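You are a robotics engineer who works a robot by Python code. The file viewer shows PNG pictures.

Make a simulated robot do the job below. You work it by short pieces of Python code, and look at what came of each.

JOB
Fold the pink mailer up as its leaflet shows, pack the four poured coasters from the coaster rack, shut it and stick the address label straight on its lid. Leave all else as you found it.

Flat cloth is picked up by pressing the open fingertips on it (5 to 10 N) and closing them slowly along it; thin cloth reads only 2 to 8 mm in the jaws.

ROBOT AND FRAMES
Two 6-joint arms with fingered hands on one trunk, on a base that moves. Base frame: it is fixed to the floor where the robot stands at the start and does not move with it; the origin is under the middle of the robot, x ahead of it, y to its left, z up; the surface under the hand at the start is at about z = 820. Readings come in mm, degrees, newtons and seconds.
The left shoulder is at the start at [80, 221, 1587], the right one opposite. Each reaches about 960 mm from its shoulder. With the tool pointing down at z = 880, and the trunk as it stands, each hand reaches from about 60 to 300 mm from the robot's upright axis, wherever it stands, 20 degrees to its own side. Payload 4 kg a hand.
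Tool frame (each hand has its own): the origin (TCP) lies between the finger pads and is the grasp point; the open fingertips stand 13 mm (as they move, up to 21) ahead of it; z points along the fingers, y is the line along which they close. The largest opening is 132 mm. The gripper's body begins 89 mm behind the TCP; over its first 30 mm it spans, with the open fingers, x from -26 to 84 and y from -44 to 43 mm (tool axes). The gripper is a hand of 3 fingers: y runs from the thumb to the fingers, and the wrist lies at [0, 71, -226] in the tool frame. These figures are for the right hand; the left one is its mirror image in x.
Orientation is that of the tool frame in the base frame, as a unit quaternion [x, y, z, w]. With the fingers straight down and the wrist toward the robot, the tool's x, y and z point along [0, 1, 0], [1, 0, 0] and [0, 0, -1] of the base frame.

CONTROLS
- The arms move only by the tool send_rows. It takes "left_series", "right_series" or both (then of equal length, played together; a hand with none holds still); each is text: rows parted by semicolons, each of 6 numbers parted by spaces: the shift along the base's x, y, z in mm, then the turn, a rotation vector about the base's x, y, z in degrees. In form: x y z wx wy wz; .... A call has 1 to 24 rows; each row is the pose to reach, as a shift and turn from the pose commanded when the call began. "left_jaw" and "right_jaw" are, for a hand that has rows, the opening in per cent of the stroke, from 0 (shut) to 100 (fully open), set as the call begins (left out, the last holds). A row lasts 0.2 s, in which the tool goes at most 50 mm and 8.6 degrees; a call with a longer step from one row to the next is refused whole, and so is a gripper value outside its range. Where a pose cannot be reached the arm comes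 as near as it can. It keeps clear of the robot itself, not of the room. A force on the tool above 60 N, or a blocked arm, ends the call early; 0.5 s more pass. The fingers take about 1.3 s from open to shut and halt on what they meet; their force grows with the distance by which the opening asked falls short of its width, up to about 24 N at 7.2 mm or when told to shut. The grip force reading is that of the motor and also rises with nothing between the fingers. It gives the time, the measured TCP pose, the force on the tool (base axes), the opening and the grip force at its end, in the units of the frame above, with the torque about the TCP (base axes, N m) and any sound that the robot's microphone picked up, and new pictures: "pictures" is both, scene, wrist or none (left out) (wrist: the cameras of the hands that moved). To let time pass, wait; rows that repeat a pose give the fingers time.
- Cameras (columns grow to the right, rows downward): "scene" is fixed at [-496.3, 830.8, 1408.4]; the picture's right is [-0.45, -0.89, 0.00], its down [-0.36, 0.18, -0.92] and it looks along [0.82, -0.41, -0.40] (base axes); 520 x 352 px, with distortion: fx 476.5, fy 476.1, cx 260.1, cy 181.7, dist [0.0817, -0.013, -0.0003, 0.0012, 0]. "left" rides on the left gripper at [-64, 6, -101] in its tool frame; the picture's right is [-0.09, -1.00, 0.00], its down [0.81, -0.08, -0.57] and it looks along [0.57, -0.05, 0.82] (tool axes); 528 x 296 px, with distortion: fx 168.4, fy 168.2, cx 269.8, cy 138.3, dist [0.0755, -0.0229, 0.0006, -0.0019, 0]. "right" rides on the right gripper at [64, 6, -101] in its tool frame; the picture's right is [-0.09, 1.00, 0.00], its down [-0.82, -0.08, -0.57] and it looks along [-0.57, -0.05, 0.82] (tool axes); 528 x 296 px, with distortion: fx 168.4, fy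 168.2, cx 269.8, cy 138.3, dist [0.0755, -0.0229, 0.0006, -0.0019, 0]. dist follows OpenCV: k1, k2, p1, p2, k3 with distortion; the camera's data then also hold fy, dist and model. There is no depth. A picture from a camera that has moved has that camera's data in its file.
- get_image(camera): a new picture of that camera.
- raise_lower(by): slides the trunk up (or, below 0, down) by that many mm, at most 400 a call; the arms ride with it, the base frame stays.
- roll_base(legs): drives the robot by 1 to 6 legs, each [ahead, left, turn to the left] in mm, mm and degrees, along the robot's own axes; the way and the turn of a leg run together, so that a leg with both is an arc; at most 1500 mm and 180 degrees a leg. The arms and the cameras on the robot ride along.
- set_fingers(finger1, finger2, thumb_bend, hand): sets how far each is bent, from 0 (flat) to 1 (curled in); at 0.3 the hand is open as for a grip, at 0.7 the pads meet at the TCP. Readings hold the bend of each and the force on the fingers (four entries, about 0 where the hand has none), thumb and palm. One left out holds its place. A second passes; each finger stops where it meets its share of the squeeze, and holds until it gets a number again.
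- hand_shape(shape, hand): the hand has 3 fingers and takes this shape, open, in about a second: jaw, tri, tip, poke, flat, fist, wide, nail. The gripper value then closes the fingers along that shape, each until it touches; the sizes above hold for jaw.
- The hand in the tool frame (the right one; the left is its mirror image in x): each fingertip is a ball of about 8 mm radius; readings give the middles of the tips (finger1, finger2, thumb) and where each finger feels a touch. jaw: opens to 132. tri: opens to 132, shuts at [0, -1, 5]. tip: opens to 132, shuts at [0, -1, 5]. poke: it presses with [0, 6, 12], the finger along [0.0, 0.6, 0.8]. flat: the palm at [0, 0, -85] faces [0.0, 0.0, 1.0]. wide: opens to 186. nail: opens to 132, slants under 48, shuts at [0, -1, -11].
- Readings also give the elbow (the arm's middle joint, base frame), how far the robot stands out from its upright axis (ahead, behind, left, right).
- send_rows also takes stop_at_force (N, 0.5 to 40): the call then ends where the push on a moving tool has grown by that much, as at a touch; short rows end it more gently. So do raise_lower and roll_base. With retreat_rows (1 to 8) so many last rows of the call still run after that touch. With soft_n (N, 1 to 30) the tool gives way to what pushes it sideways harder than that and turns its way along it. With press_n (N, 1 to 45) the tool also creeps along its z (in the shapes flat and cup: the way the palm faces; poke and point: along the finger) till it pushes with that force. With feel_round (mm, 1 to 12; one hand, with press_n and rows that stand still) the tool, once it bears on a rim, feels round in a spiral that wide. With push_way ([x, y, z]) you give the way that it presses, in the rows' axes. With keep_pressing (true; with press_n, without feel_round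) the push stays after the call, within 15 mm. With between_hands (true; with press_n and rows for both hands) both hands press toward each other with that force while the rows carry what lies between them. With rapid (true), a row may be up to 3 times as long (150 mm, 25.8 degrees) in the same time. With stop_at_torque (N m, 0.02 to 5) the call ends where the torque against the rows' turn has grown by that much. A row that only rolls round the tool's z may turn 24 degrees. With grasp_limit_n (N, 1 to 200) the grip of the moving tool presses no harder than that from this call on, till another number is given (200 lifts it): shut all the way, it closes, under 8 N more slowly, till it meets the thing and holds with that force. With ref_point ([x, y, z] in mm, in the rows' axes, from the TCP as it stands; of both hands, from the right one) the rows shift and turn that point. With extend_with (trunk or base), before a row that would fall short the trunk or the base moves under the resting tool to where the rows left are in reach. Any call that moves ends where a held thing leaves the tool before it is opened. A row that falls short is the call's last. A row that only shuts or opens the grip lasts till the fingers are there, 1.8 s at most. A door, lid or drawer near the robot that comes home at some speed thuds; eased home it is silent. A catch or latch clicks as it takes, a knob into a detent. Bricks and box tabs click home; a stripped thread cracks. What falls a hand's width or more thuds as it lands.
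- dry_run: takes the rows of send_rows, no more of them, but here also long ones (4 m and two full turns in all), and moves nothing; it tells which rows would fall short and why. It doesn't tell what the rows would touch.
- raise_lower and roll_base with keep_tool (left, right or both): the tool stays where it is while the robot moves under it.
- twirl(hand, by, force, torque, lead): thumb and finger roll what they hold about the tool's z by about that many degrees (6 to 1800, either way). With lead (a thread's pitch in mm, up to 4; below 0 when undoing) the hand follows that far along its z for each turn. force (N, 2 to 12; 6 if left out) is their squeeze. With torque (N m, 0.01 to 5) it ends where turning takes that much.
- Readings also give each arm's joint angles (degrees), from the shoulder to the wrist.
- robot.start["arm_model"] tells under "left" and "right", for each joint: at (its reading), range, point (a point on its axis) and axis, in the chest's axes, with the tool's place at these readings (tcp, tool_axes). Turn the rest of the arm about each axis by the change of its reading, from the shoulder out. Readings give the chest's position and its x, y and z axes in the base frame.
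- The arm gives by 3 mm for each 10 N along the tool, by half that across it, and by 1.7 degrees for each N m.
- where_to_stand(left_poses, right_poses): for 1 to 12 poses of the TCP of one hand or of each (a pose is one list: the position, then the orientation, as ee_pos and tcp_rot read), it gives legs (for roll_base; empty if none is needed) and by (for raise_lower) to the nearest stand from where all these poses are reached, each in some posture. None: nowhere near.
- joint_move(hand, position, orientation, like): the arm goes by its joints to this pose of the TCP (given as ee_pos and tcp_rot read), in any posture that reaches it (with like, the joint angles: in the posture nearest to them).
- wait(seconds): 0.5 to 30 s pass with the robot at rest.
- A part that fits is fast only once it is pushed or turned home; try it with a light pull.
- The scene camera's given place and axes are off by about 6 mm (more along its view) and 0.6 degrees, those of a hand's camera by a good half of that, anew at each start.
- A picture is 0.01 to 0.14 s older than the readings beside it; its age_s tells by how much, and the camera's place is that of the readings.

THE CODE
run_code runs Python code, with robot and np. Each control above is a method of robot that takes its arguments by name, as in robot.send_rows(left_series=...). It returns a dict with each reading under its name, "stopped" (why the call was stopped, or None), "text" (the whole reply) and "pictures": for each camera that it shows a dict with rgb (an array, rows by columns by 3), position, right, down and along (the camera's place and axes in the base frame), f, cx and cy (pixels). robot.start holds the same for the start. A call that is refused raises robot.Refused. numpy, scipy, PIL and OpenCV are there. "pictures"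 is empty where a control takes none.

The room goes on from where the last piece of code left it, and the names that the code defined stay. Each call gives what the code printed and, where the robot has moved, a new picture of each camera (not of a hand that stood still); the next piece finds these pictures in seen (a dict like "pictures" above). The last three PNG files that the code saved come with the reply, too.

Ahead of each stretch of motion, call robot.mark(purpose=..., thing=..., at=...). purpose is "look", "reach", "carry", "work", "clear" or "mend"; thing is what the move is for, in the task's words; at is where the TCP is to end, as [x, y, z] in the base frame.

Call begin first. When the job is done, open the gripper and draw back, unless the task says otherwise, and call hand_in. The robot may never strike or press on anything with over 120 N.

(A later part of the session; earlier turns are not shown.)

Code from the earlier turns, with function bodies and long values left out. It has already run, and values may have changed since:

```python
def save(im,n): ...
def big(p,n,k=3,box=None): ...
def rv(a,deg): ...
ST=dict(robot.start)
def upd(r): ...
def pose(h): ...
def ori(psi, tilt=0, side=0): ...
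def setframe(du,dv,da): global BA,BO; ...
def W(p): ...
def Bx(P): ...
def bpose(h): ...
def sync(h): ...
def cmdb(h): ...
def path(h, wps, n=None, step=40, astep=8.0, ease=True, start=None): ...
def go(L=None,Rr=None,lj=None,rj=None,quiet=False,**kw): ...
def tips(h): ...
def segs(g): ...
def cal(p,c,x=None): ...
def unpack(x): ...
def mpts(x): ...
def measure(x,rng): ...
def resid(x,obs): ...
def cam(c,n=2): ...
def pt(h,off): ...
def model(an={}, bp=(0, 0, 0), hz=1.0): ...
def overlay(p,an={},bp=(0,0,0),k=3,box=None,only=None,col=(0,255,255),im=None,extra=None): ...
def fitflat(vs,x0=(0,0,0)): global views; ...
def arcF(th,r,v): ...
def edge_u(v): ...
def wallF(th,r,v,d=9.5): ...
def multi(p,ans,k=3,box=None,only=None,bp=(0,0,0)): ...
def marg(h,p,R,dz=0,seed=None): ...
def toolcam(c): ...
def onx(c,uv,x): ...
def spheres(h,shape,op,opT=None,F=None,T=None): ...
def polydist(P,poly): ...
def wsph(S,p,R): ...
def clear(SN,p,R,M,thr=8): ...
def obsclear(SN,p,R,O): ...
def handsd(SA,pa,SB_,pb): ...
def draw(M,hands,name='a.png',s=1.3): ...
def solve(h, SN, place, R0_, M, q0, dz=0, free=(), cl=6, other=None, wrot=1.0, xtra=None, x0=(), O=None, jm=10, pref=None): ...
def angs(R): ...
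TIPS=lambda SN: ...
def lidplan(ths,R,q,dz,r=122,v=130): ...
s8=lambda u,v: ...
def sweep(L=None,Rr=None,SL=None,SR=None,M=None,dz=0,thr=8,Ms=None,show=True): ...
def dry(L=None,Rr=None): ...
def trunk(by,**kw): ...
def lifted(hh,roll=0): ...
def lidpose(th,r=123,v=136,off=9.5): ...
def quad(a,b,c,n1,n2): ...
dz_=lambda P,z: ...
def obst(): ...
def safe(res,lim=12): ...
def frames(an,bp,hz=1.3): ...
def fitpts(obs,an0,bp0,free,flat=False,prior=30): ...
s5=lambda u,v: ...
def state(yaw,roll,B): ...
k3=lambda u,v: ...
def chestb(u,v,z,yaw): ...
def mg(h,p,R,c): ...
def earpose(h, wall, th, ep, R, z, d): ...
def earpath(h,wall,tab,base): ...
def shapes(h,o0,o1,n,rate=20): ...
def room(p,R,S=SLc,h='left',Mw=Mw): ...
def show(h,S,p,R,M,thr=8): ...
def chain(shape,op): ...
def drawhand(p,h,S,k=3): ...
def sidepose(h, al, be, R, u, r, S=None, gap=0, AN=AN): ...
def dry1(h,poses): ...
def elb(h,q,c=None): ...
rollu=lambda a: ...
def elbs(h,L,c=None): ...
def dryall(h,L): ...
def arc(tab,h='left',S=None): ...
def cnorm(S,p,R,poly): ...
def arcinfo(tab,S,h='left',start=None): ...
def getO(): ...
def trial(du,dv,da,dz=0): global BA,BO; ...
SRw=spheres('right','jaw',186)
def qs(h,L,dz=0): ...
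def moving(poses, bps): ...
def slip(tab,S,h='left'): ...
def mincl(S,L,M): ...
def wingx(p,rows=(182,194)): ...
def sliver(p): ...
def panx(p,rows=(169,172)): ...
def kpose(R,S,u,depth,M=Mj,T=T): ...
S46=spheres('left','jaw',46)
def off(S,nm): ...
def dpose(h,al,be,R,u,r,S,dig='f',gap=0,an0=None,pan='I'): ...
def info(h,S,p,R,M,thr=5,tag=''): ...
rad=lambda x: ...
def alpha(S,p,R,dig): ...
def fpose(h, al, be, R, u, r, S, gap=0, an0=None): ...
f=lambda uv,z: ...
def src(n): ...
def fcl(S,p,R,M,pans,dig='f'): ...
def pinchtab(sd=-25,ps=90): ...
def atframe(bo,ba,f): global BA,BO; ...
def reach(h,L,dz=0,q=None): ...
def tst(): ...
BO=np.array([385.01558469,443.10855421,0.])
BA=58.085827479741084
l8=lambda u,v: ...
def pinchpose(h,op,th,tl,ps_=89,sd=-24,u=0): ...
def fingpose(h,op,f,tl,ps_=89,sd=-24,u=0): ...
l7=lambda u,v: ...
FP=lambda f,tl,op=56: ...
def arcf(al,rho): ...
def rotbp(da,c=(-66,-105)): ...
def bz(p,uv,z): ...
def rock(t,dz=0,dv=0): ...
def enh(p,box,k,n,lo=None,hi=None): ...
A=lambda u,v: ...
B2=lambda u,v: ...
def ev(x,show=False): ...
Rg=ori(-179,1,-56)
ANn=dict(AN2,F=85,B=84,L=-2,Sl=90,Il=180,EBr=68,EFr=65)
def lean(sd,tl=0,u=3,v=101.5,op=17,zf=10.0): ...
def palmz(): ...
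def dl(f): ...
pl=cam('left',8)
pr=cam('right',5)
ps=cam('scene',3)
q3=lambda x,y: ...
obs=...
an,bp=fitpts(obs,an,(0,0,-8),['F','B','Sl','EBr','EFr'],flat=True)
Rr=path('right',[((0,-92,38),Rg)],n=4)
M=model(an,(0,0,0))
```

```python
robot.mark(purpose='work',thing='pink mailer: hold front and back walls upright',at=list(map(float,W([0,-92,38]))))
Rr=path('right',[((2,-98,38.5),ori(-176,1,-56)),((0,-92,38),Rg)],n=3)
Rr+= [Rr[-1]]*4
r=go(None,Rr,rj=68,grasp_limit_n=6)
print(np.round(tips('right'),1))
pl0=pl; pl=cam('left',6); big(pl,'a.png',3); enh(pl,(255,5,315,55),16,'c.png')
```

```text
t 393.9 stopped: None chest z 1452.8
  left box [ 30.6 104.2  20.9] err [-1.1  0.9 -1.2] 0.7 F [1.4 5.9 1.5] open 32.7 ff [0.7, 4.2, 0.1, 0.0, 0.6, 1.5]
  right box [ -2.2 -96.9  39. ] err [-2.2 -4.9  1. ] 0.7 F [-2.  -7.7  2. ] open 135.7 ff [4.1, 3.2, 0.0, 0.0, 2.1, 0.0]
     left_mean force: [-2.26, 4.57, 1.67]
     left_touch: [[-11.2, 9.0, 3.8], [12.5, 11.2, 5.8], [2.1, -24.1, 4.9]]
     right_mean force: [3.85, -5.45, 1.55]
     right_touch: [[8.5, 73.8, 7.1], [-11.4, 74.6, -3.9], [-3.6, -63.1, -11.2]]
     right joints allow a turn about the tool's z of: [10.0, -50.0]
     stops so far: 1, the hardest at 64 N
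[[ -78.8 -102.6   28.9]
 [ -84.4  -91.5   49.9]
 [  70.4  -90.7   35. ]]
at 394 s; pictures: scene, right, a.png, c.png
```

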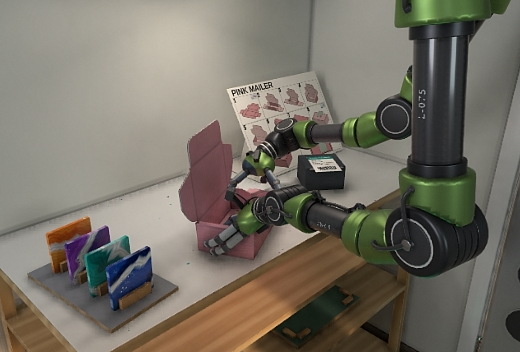

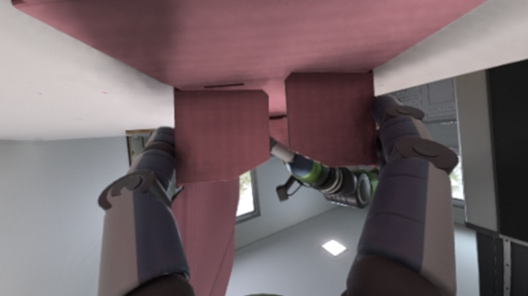

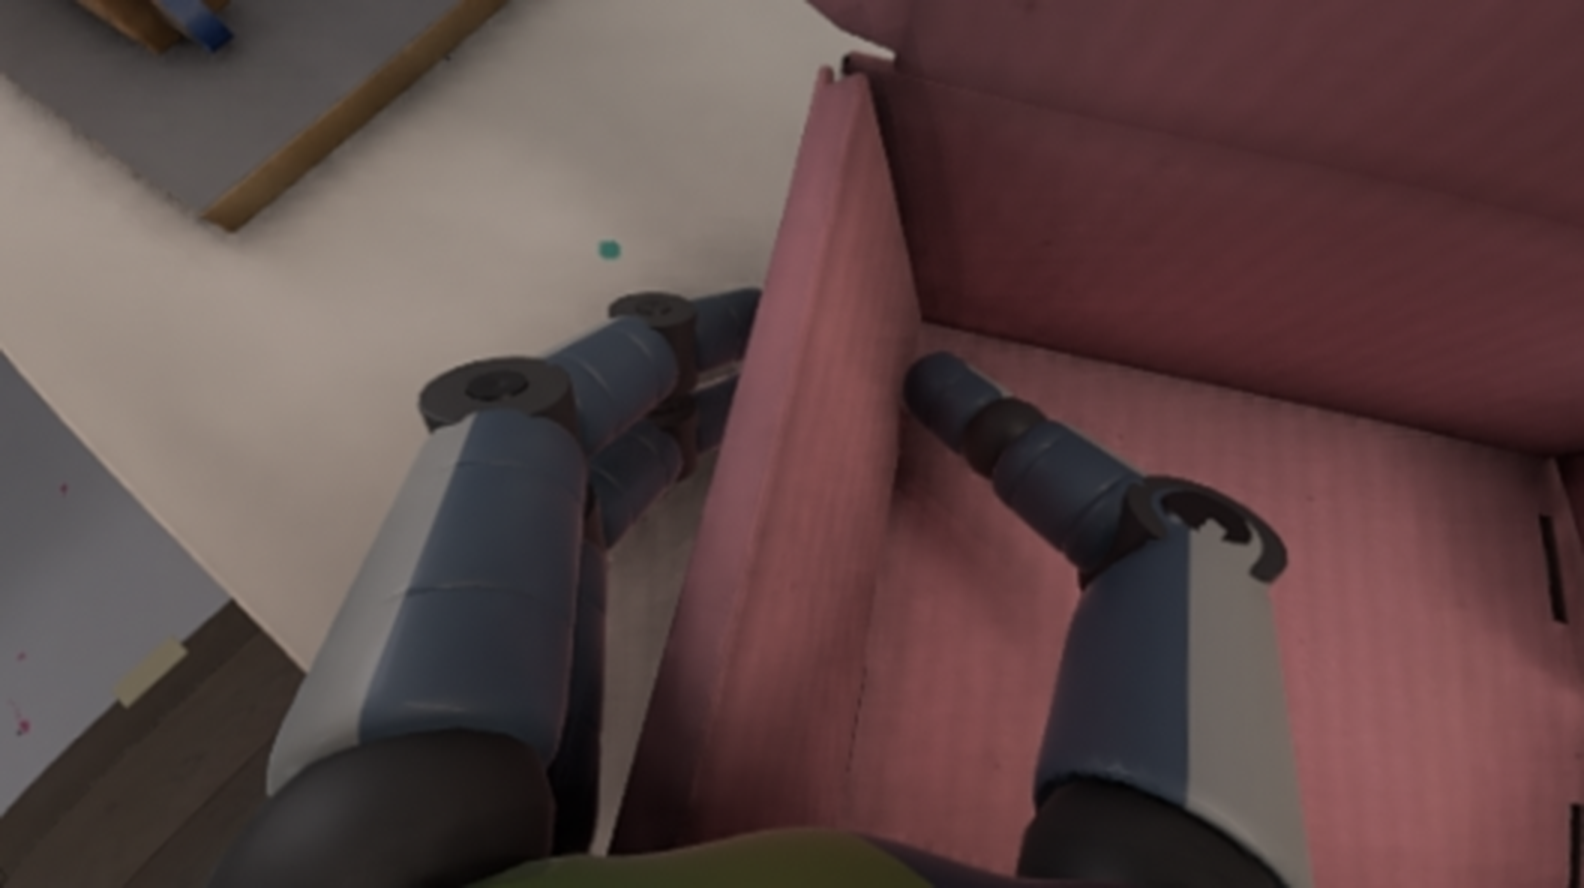

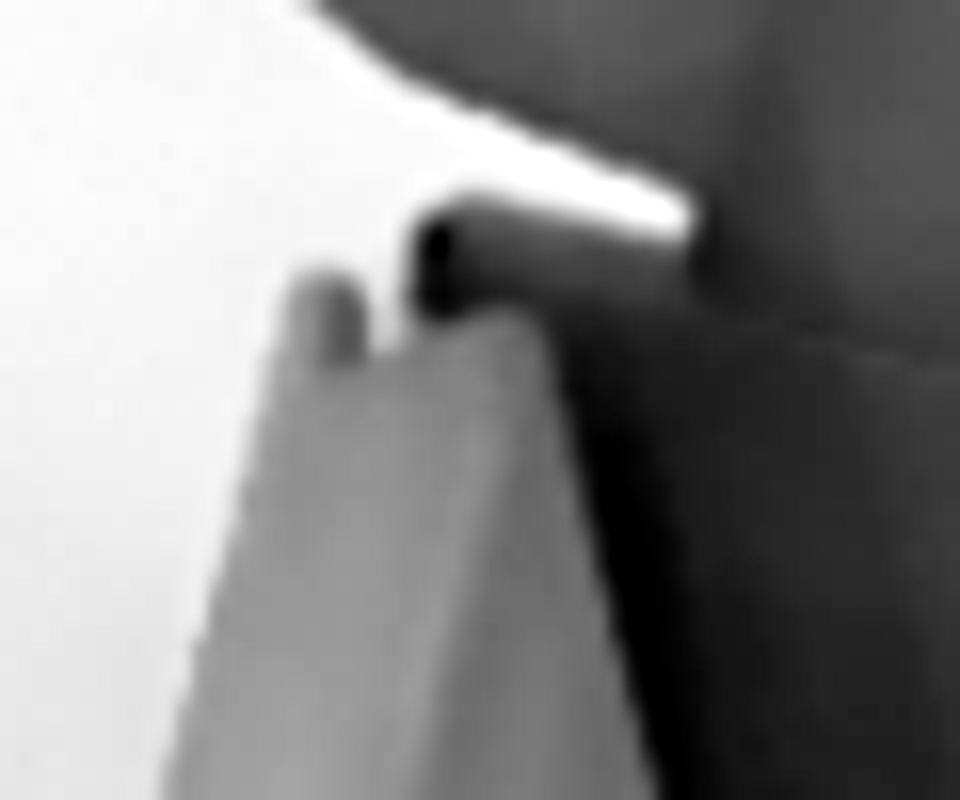

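```python
pr=cam('right',5); ps=cam('scene',3)
an.update(B=88,F=90,Sl=90)
save(overlay(pr,an,(-3,0,-2),3),'b.png'); big(pr,'a.png',3); save(overlay(ps,an,(-3,0,-2),6,(160,110,300,270)),'c.png')
```

```text
at 394 s; pictures: b.png, a.png, c.png
```

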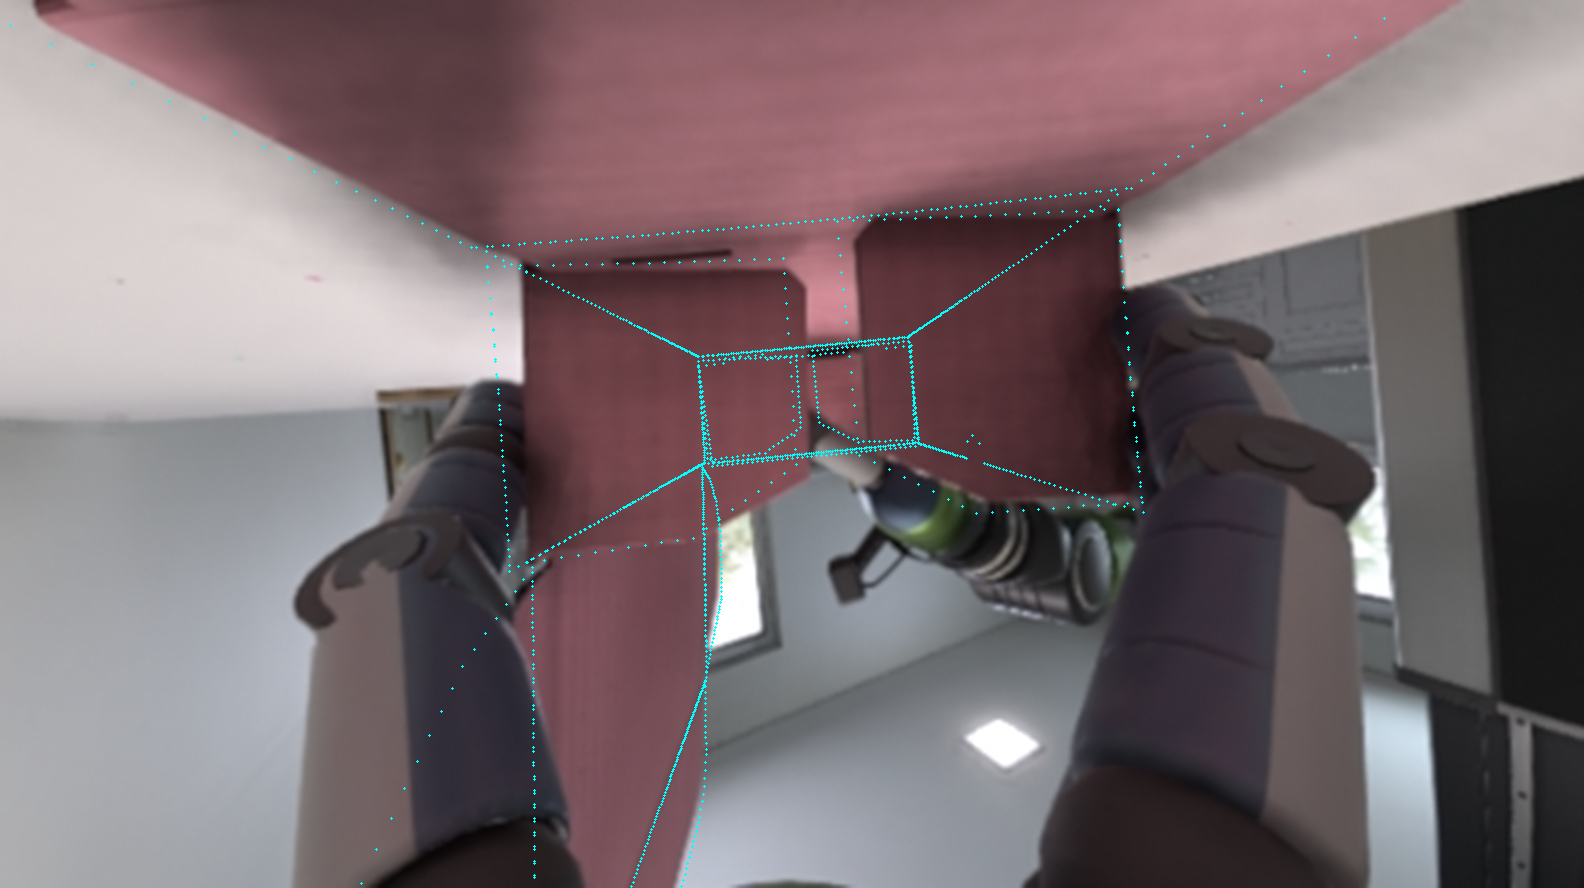

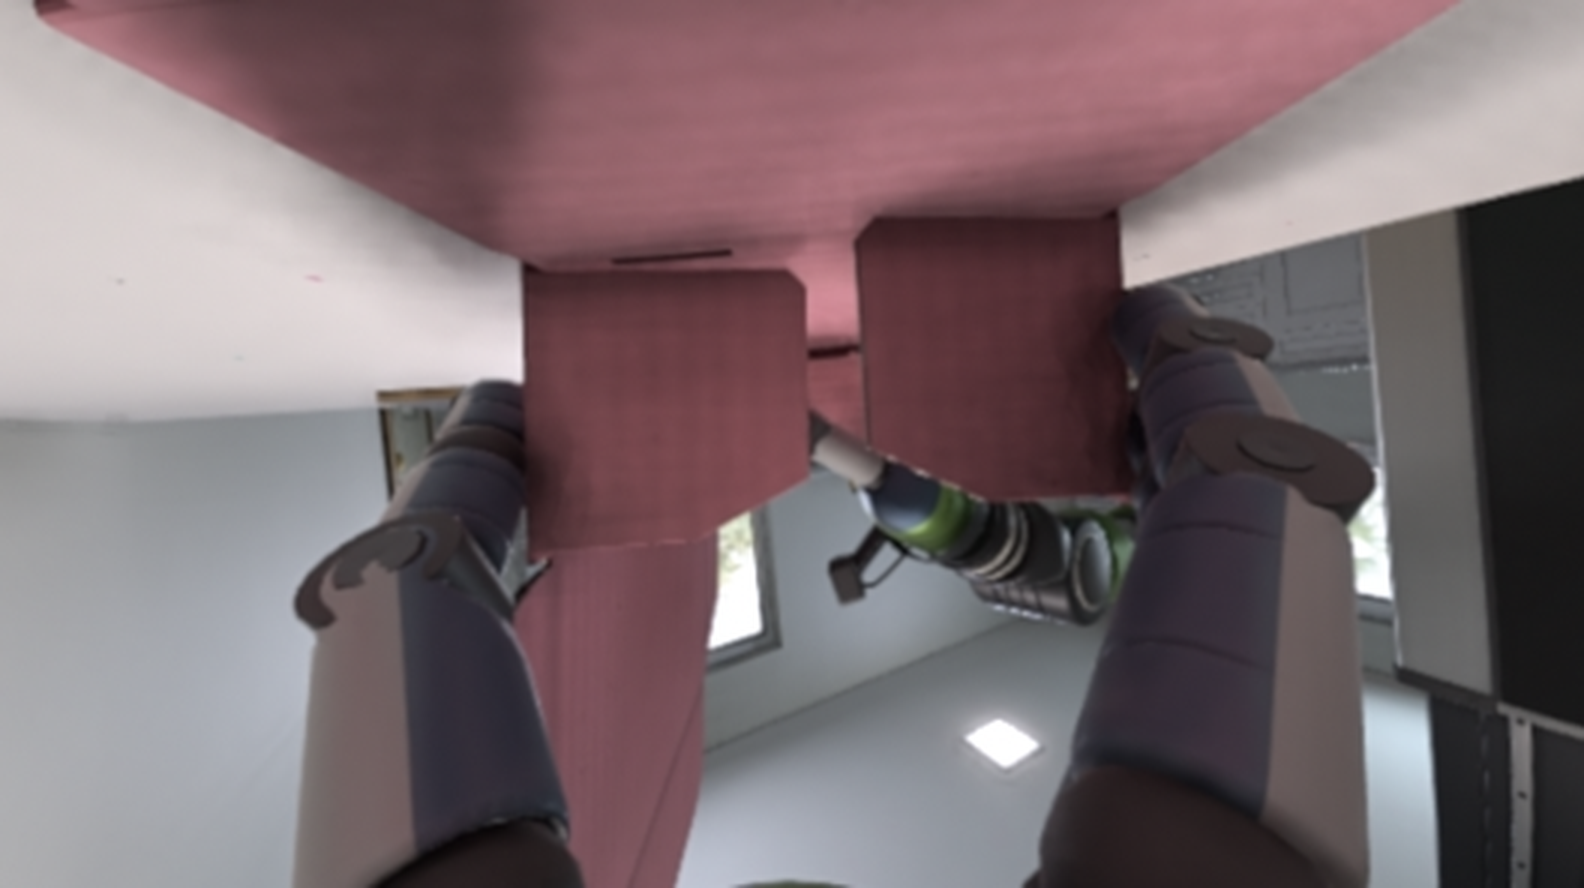

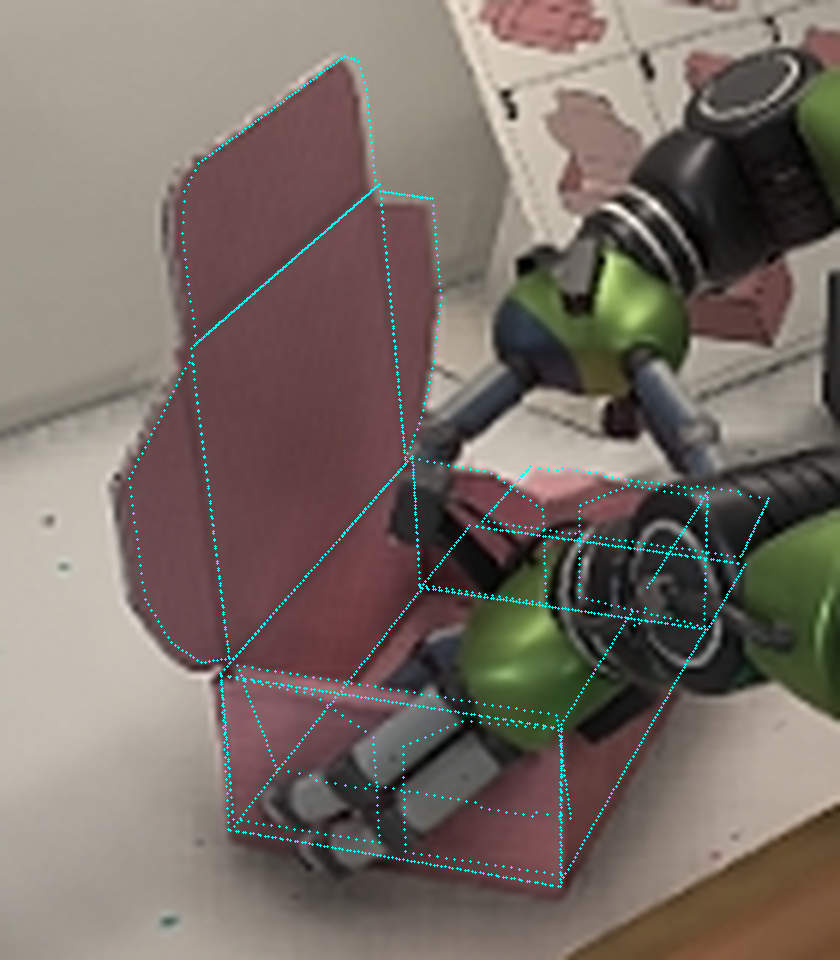

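```python
obs=[(pl,q3(1544,517),'base',42.5,-101.9),(pl,q3(1561,622),'base',21,-101.9),(pl,q3(1576,805),'base',-21,-101.9),(pl,q3(1552,457),'base',65.3,-105),(pl,q3(825,71),'Sl',66.6,176.3),(pl,q3(853,57),'B',133.7,106.5),
(pr,q3(613,262),'base',42.5,-101.9),(pr,q3(732,253),'base',21,-101.9),(pr,q3(524,263),'base',67.6,-107),(pr,q3(1117,208),'base',-67.6,-107),(pr,q3(532,562),'B',133.7,-106),(pr,q3(1132,500),'F',-134.8,-106),
(pr,q3(809,475),'EBr',118,-166.7),(pr,q3(872,447),'EFr',-119,-166.7),
(ps,(160+561/6-.4,110+898/6-.4),'base',-67.6,109)]
an,bp=fitpts(obs,an,(-3,0,-2),['F','B','Sl','EBr','EFr'],flat=True)
save(overlay(pl,an,bp,3),'a.png'); save(overlay(pr,an,bp,3),'b.png')
```

```text
bp [-5.3  4.6 -2.8] {'F': 93.4, 'B': 86.9, 'EFl': 88, 'EBl': 88, 'EFr': 75.0, 'EBr': 95.5, 'L': -2, 'Sl': 89.5, 'Il': 156} err [8.1 2.2 2.7 3.3 1.5 3.3 7.8 2.3 6.8 4.9 1.6 3.2 0.1 2.4 0.8]
at 394 s; pictures: a.png, b.png
```

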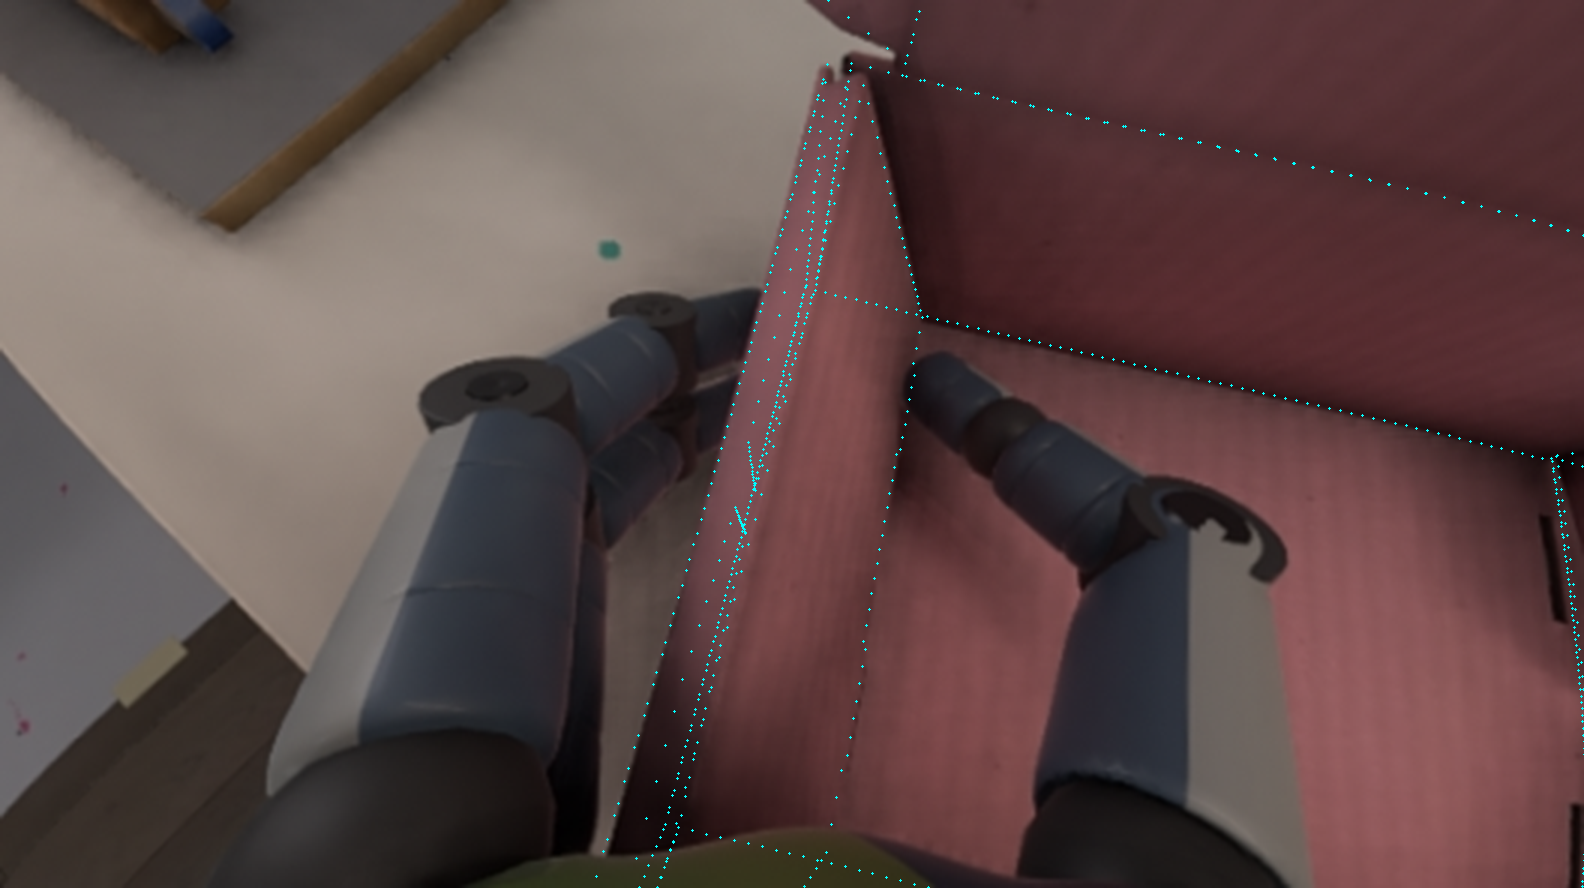

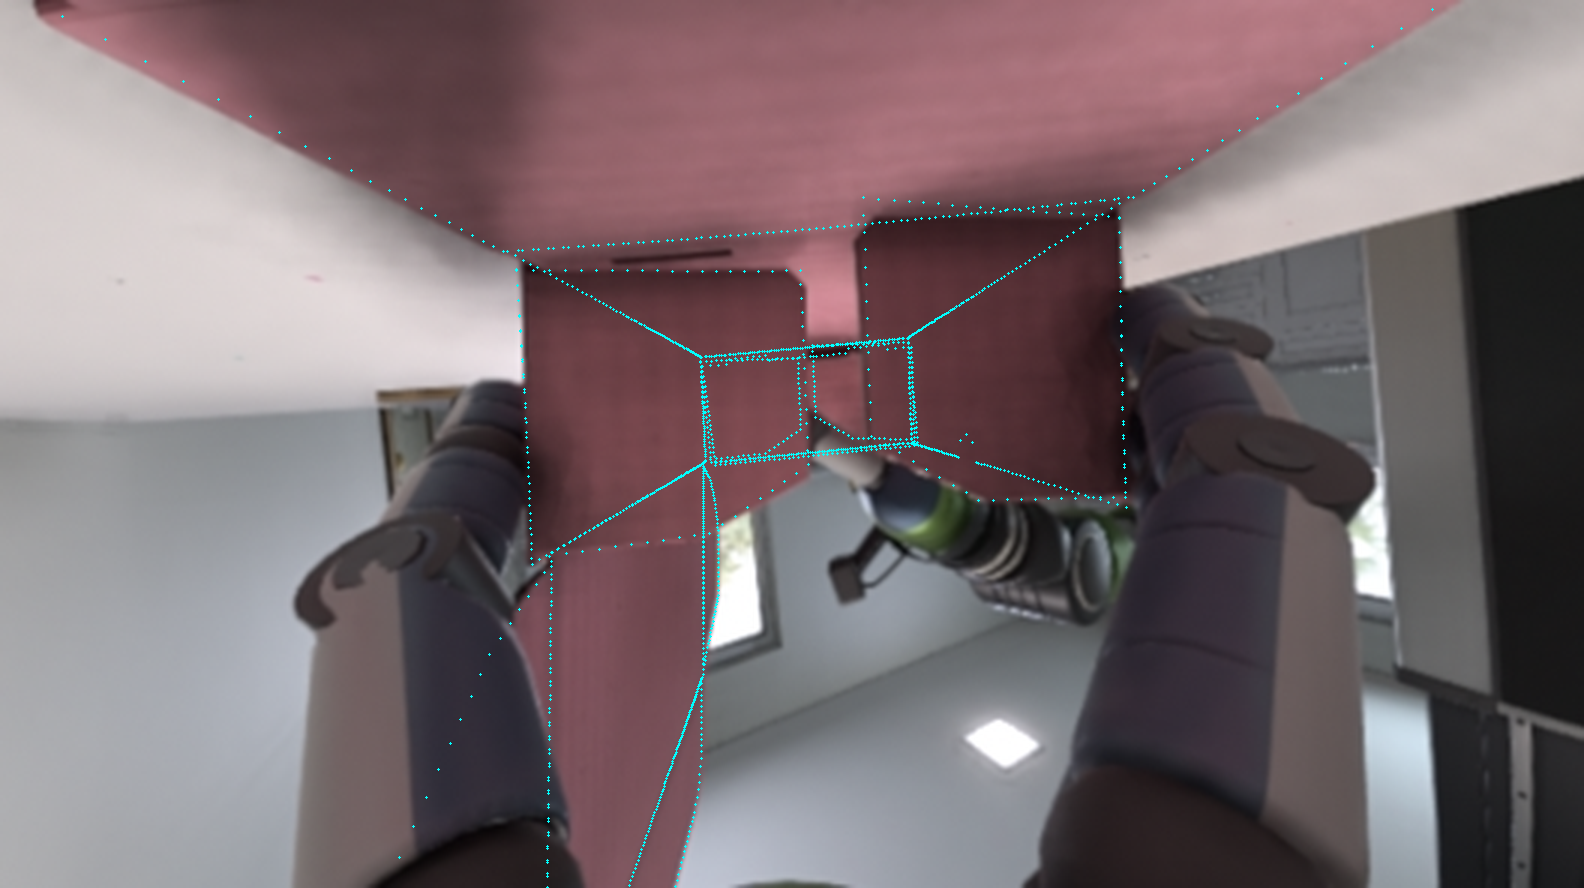

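```python
setframe(*bp); O=getO()
p,R=bpose('right'); print(np.round(p,1),angs(R))
r=go(None,[(p+[0,0.5,-0.5],R)]*5,rj=64,grasp_limit_n=12)
print(np.round(tips('right'),1))
pl=cam('left',6); big(pl,'a.png',3); enh(pl,(255,5,315,55),16,'c.png')
```

```text
[   8.  -101.2   39. ] [-175, 1, -56]
t 395.5 stopped: None chest z 1452.4
  left box [ 30.9 101.4  20.8] err [-1.2  1.1 -1.3] 0.4 F [0.9 3.  1.2] open 31.0 ff [0.4, 2.6, 0.1, 0.0, 0.9, 0.9]
  right box [   5.  -103.8   39.5] err [-3.1 -3.1  1. ] 0.5 F [-1.3 -1.   3.2] open 133.0 ff [2.4, 2.4, 0.0, 0.0, 2.8, 0.0]
     left_mean force: [-1.45, 2.51, 1.53]
     left_touch: [[-10.5, 8.5, 4.0], [11.7, 10.8, 5.1], [2.0, -21.9, 4.2]]
     right_mean force: [0.13, -2.15, 2.04]
     right_touch: [[8.8, 70.4, 9.4], [-11.8, 72.1, -1.8], [-1.3, -60.0, -6.3]]
     right joints allow a turn about the tool's z of: [10.0, -50.0]
     stops so far: 1, the hardest at 64 N
[[ -67.2 -112.5   28.4]
 [ -73.8 -102.3   50. ]
 [  75.7  -93.1   34.6]]
at 396 s; pictures: scene, right, a.png, c.png
```

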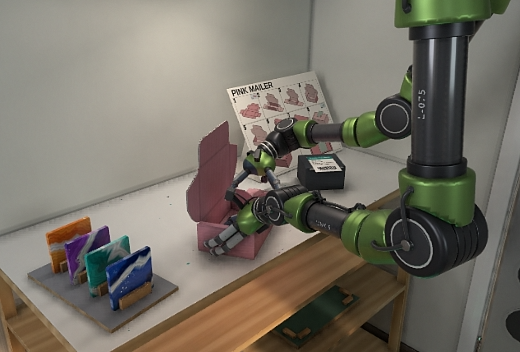

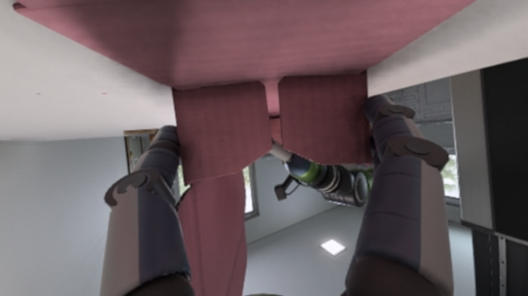

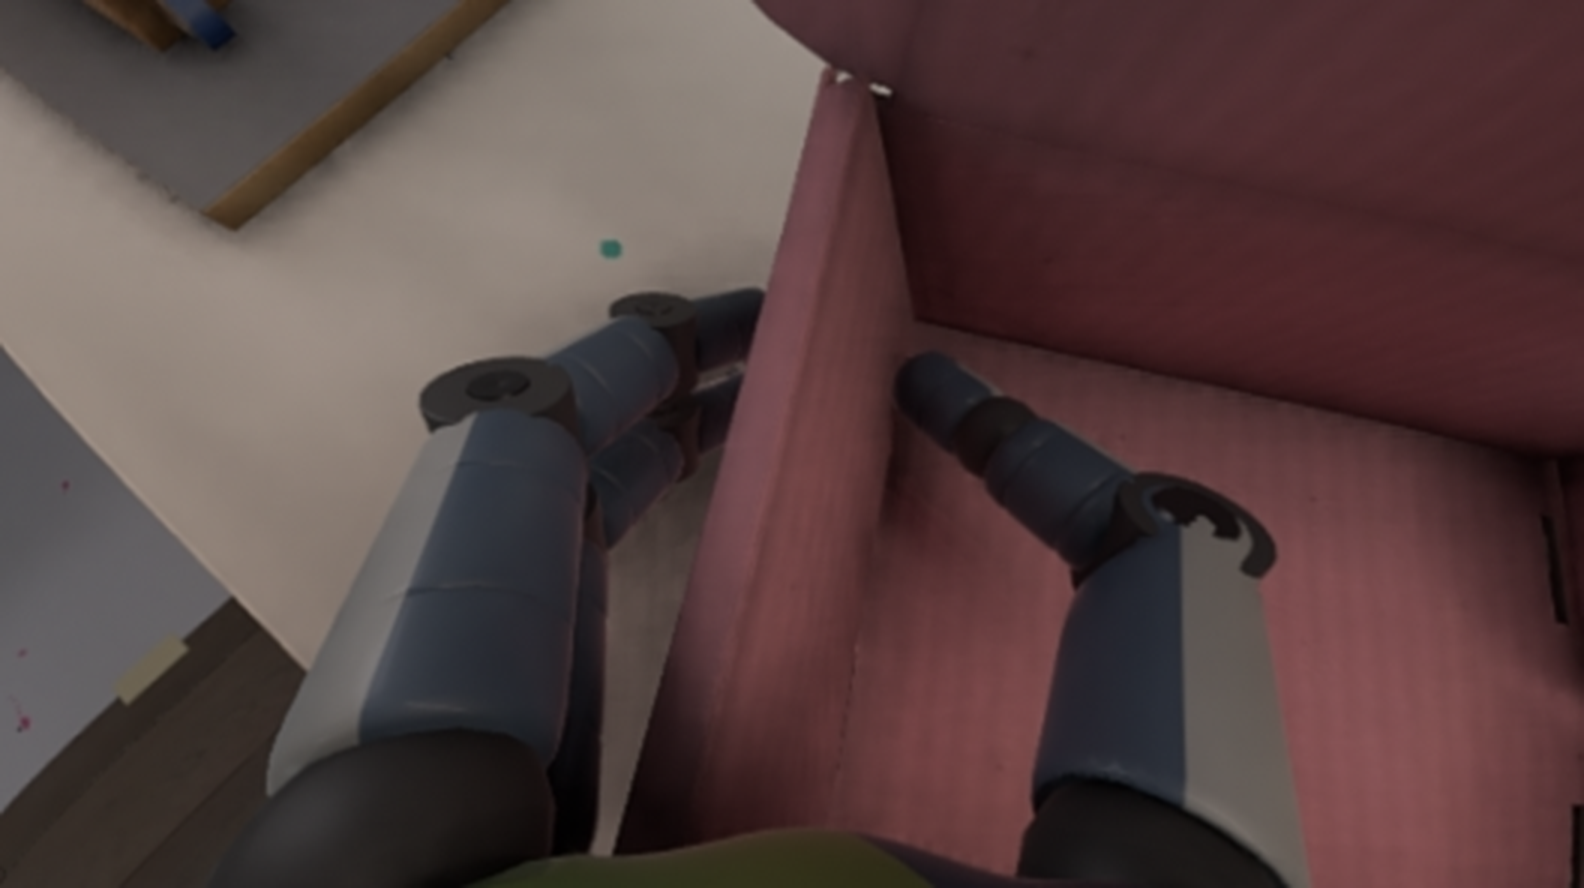

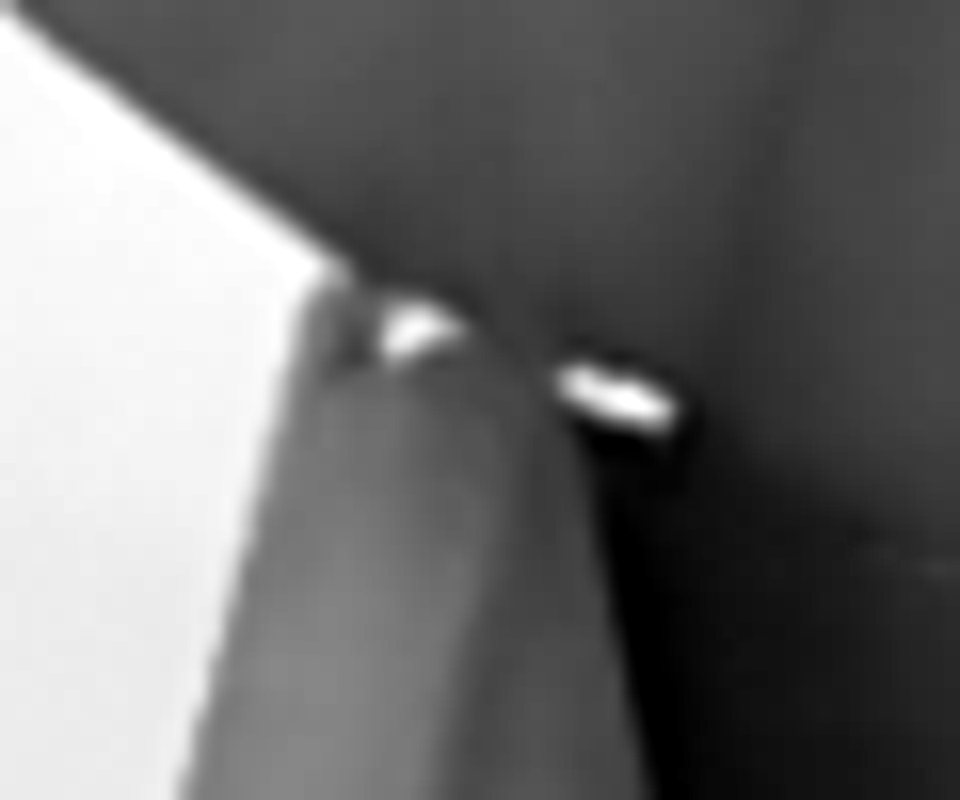

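```python
robot.mark(purpose='work',thing='pink mailer: press left roll down',at=list(map(float,pose('left')[0])))
p,R=cmdb('left'); print(np.round(p,1),angs(R),palmz())
yb=R[:,1]
L=[(p+[0,0,0.15*k],R@rv([0,1,0],-1.0*k)) for k in range(1,5)]
print(angs(L[-1][1]))
r=go(L+[L[-1]]*2,None,stop_at_force=14)
print(palmz(),np.round(tips('left'),1))
pl1=pl; pl=cam('left',6); big(pl,'a.png',3); enh(pl,(255,5,315,55),16,'c.png')
```

```text
[ 32.1 100.4  22.1] [100, 0, -50] [-58.43  86.04  96.3 ]
[100, 0, -54]
t 397.0 stopped: stopped in row 4 (left hand): the force on the tool changed by as much as was asked; the commanded pose now lies on the row's line, as far along as the tool got chest z 1452.5
  left box [29.7 99.6 22.2] err [0. 0. 0.] 0.0 F [-0.7  2.4  2.9] open 35.1 ff [0.6, 1.8, 0.1, 0.0, 0.4, 2.9]
  right box [   5.1 -105.7   40.4] err [-2.9 -4.9  1.9] 0.9 F [-0.5 -3.2  1.9] open 132.3 ff [2.8, 2.3, 0.1, 0.0, 3.1, 0.0]
     left_touch: [[-11.6, 9.2, 3.9], [12.2, 10.7, 4.3], [3.1, -25.3, 4.9]]
     right_touch: [[7.6, 69.8, 9.5], [-12.7, 72.7, -1.4], [-1.3, -62.1, -5.5]]
     left joints allow a turn about the tool's z of: [330.0, 0.0]
     stops so far: 1, the hardest at 64 N
     stopped in row 4 (left hand): the force on the tool changed by as much as was asked; the commanded pose now lies on the row's line, as far along as the tool got
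[-61.27  85.43  96.06] [[ 38.6 116.8  28.2]
 [ 24.5 115.7   8.9]
 [ 36.3  68.   20.9]]
at 397 s; pictures: scene, left, a.png, c.png
```

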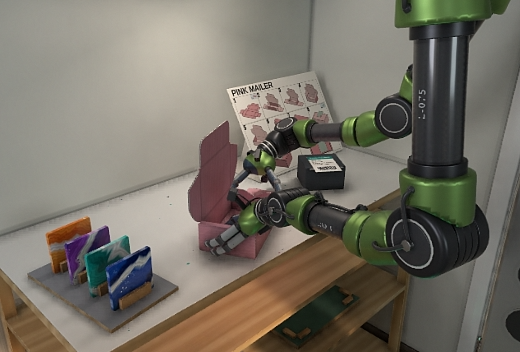

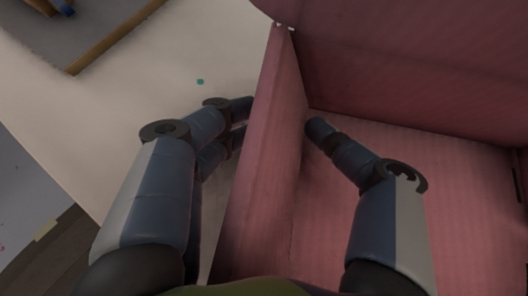

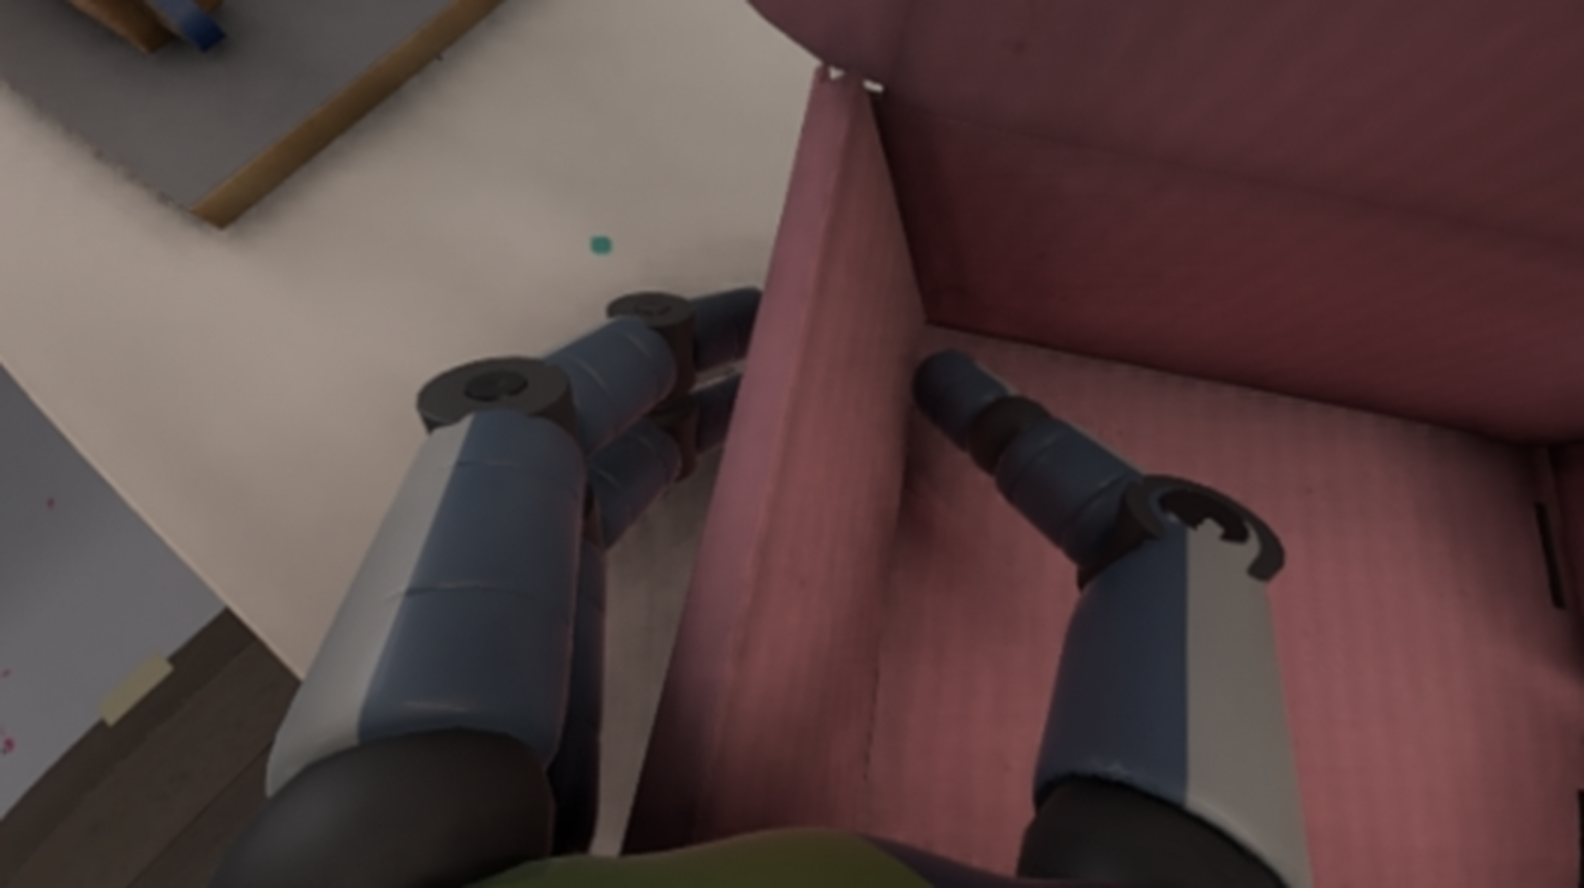

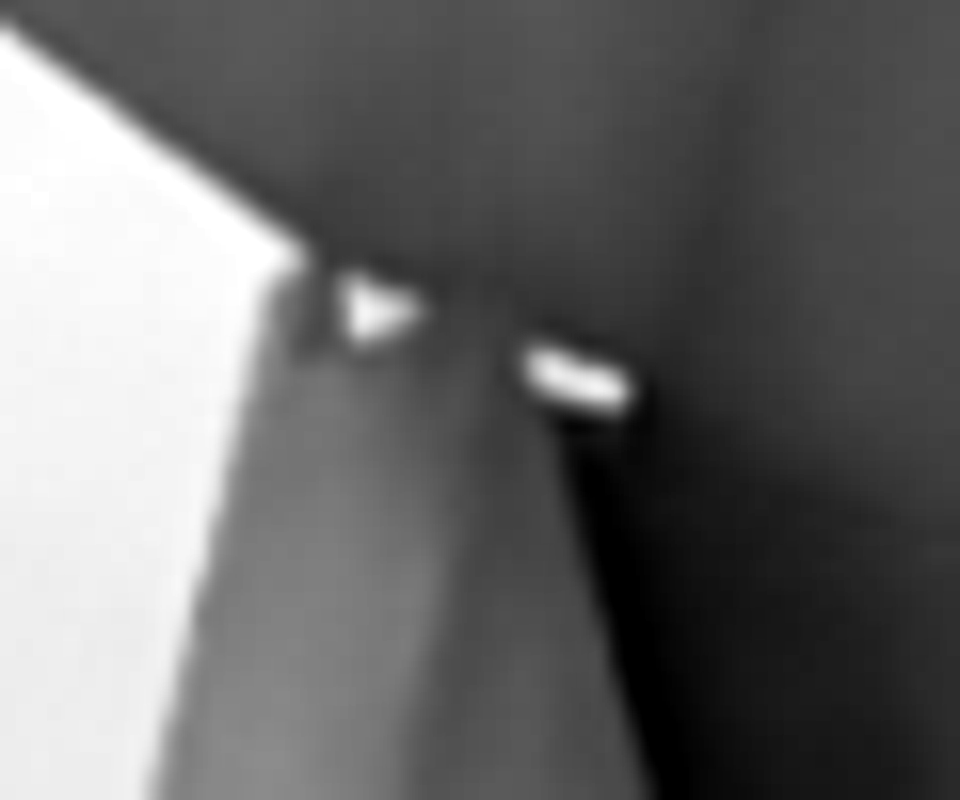

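```python
sync('left')
robot.mark(purpose='work',thing='pink mailer: push left inner wall home',at=list(map(float,pose('left')[0])))
r=go([cmdb('left')],None,grasp_limit_n=200,quiet=True)
def tipd(h='left'):
    t=np.array(ST[h+'_fingertips']); return round(float((t[0,1]+t[1,1])/2-t[2,1]),1)
for tb in (0.62,0.66,0.70,0.78):
    r=robot.set_fingers(thumb_bend=tb,hand='left'); upd(r)
    print(tb,tipd(),ST['left_finger forces'],ST['left_bend'],ST['left_force'],ST['right_force'],[l for l in r['text'].split('\n') if 'sound' in l.lower() or 'click' in l.lower() or 'hear' in l.lower()])
    if ST['left_finger forces'][4]>6: break
pl=cam('left',6); big(pl,'a.png',3)
```

```text
0.62 27.9 [0.7, 2.0, 0.1, 0.0, 1.2, 3.0] [0.66, 0.64, 0.67] [-0.5, 2.0, 2.6] [0.6, -2.6, 2.4] []
0.66 31.4 [0.7, 2.0, 0.0, 0.0, 1.0, 3.2] [0.66, 0.64, 0.66] [-0.7, 1.8, 3.3] [2.3, -3.1, 1.8] []
0.7 22.5 [0.9, 2.6, 0.0, 0.0, 3.4, 3.8] [0.65, 0.64, 0.7] [-0.3, 2.8, 3.1] [0.9, -2.3, 1.0] []
0.78 22.6 [1.6, 4.0, 0.1, 0.0, 5.4, 4.1] [0.65, 0.64, 0.73] [-0.5, 2.6, 2.4] [1.8, -2.3, 1.6] []
at 402 s; pictures: scene, left, a.png
```

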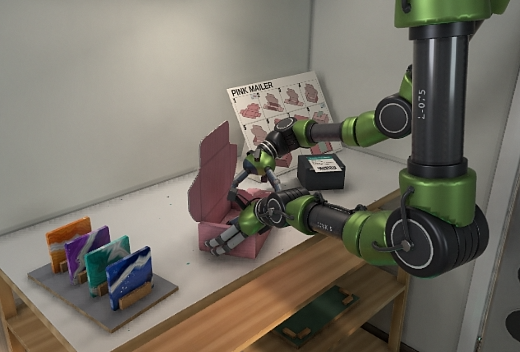

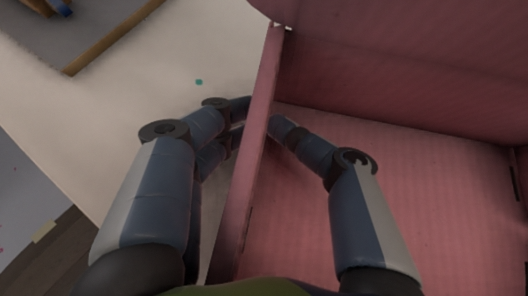

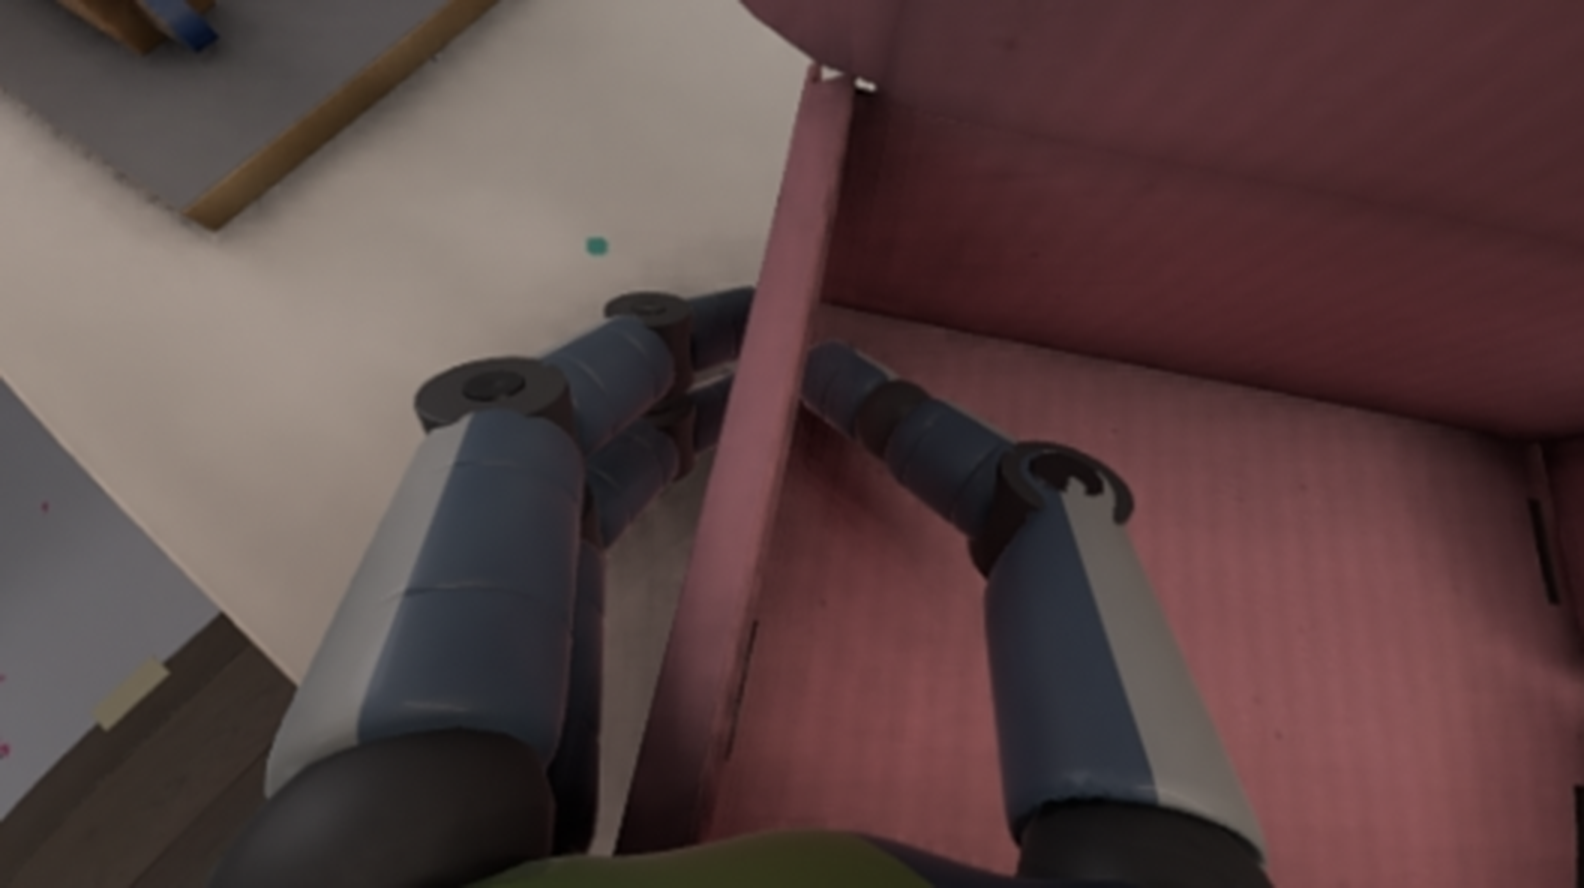

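```python
pl=cam('left',12)
enh(pl,(215,185,275,275),12,'a.png'); enh(pl,(255,5,315,55),16,'c.png'); enh(pl,(245,85,305,175),12,'b.png')
print(np.round(Bx(pl['position']),1))
```

```text
[-12.4  97.6 132.4]
at 402 s; pictures: a.png, c.png, b.png
```

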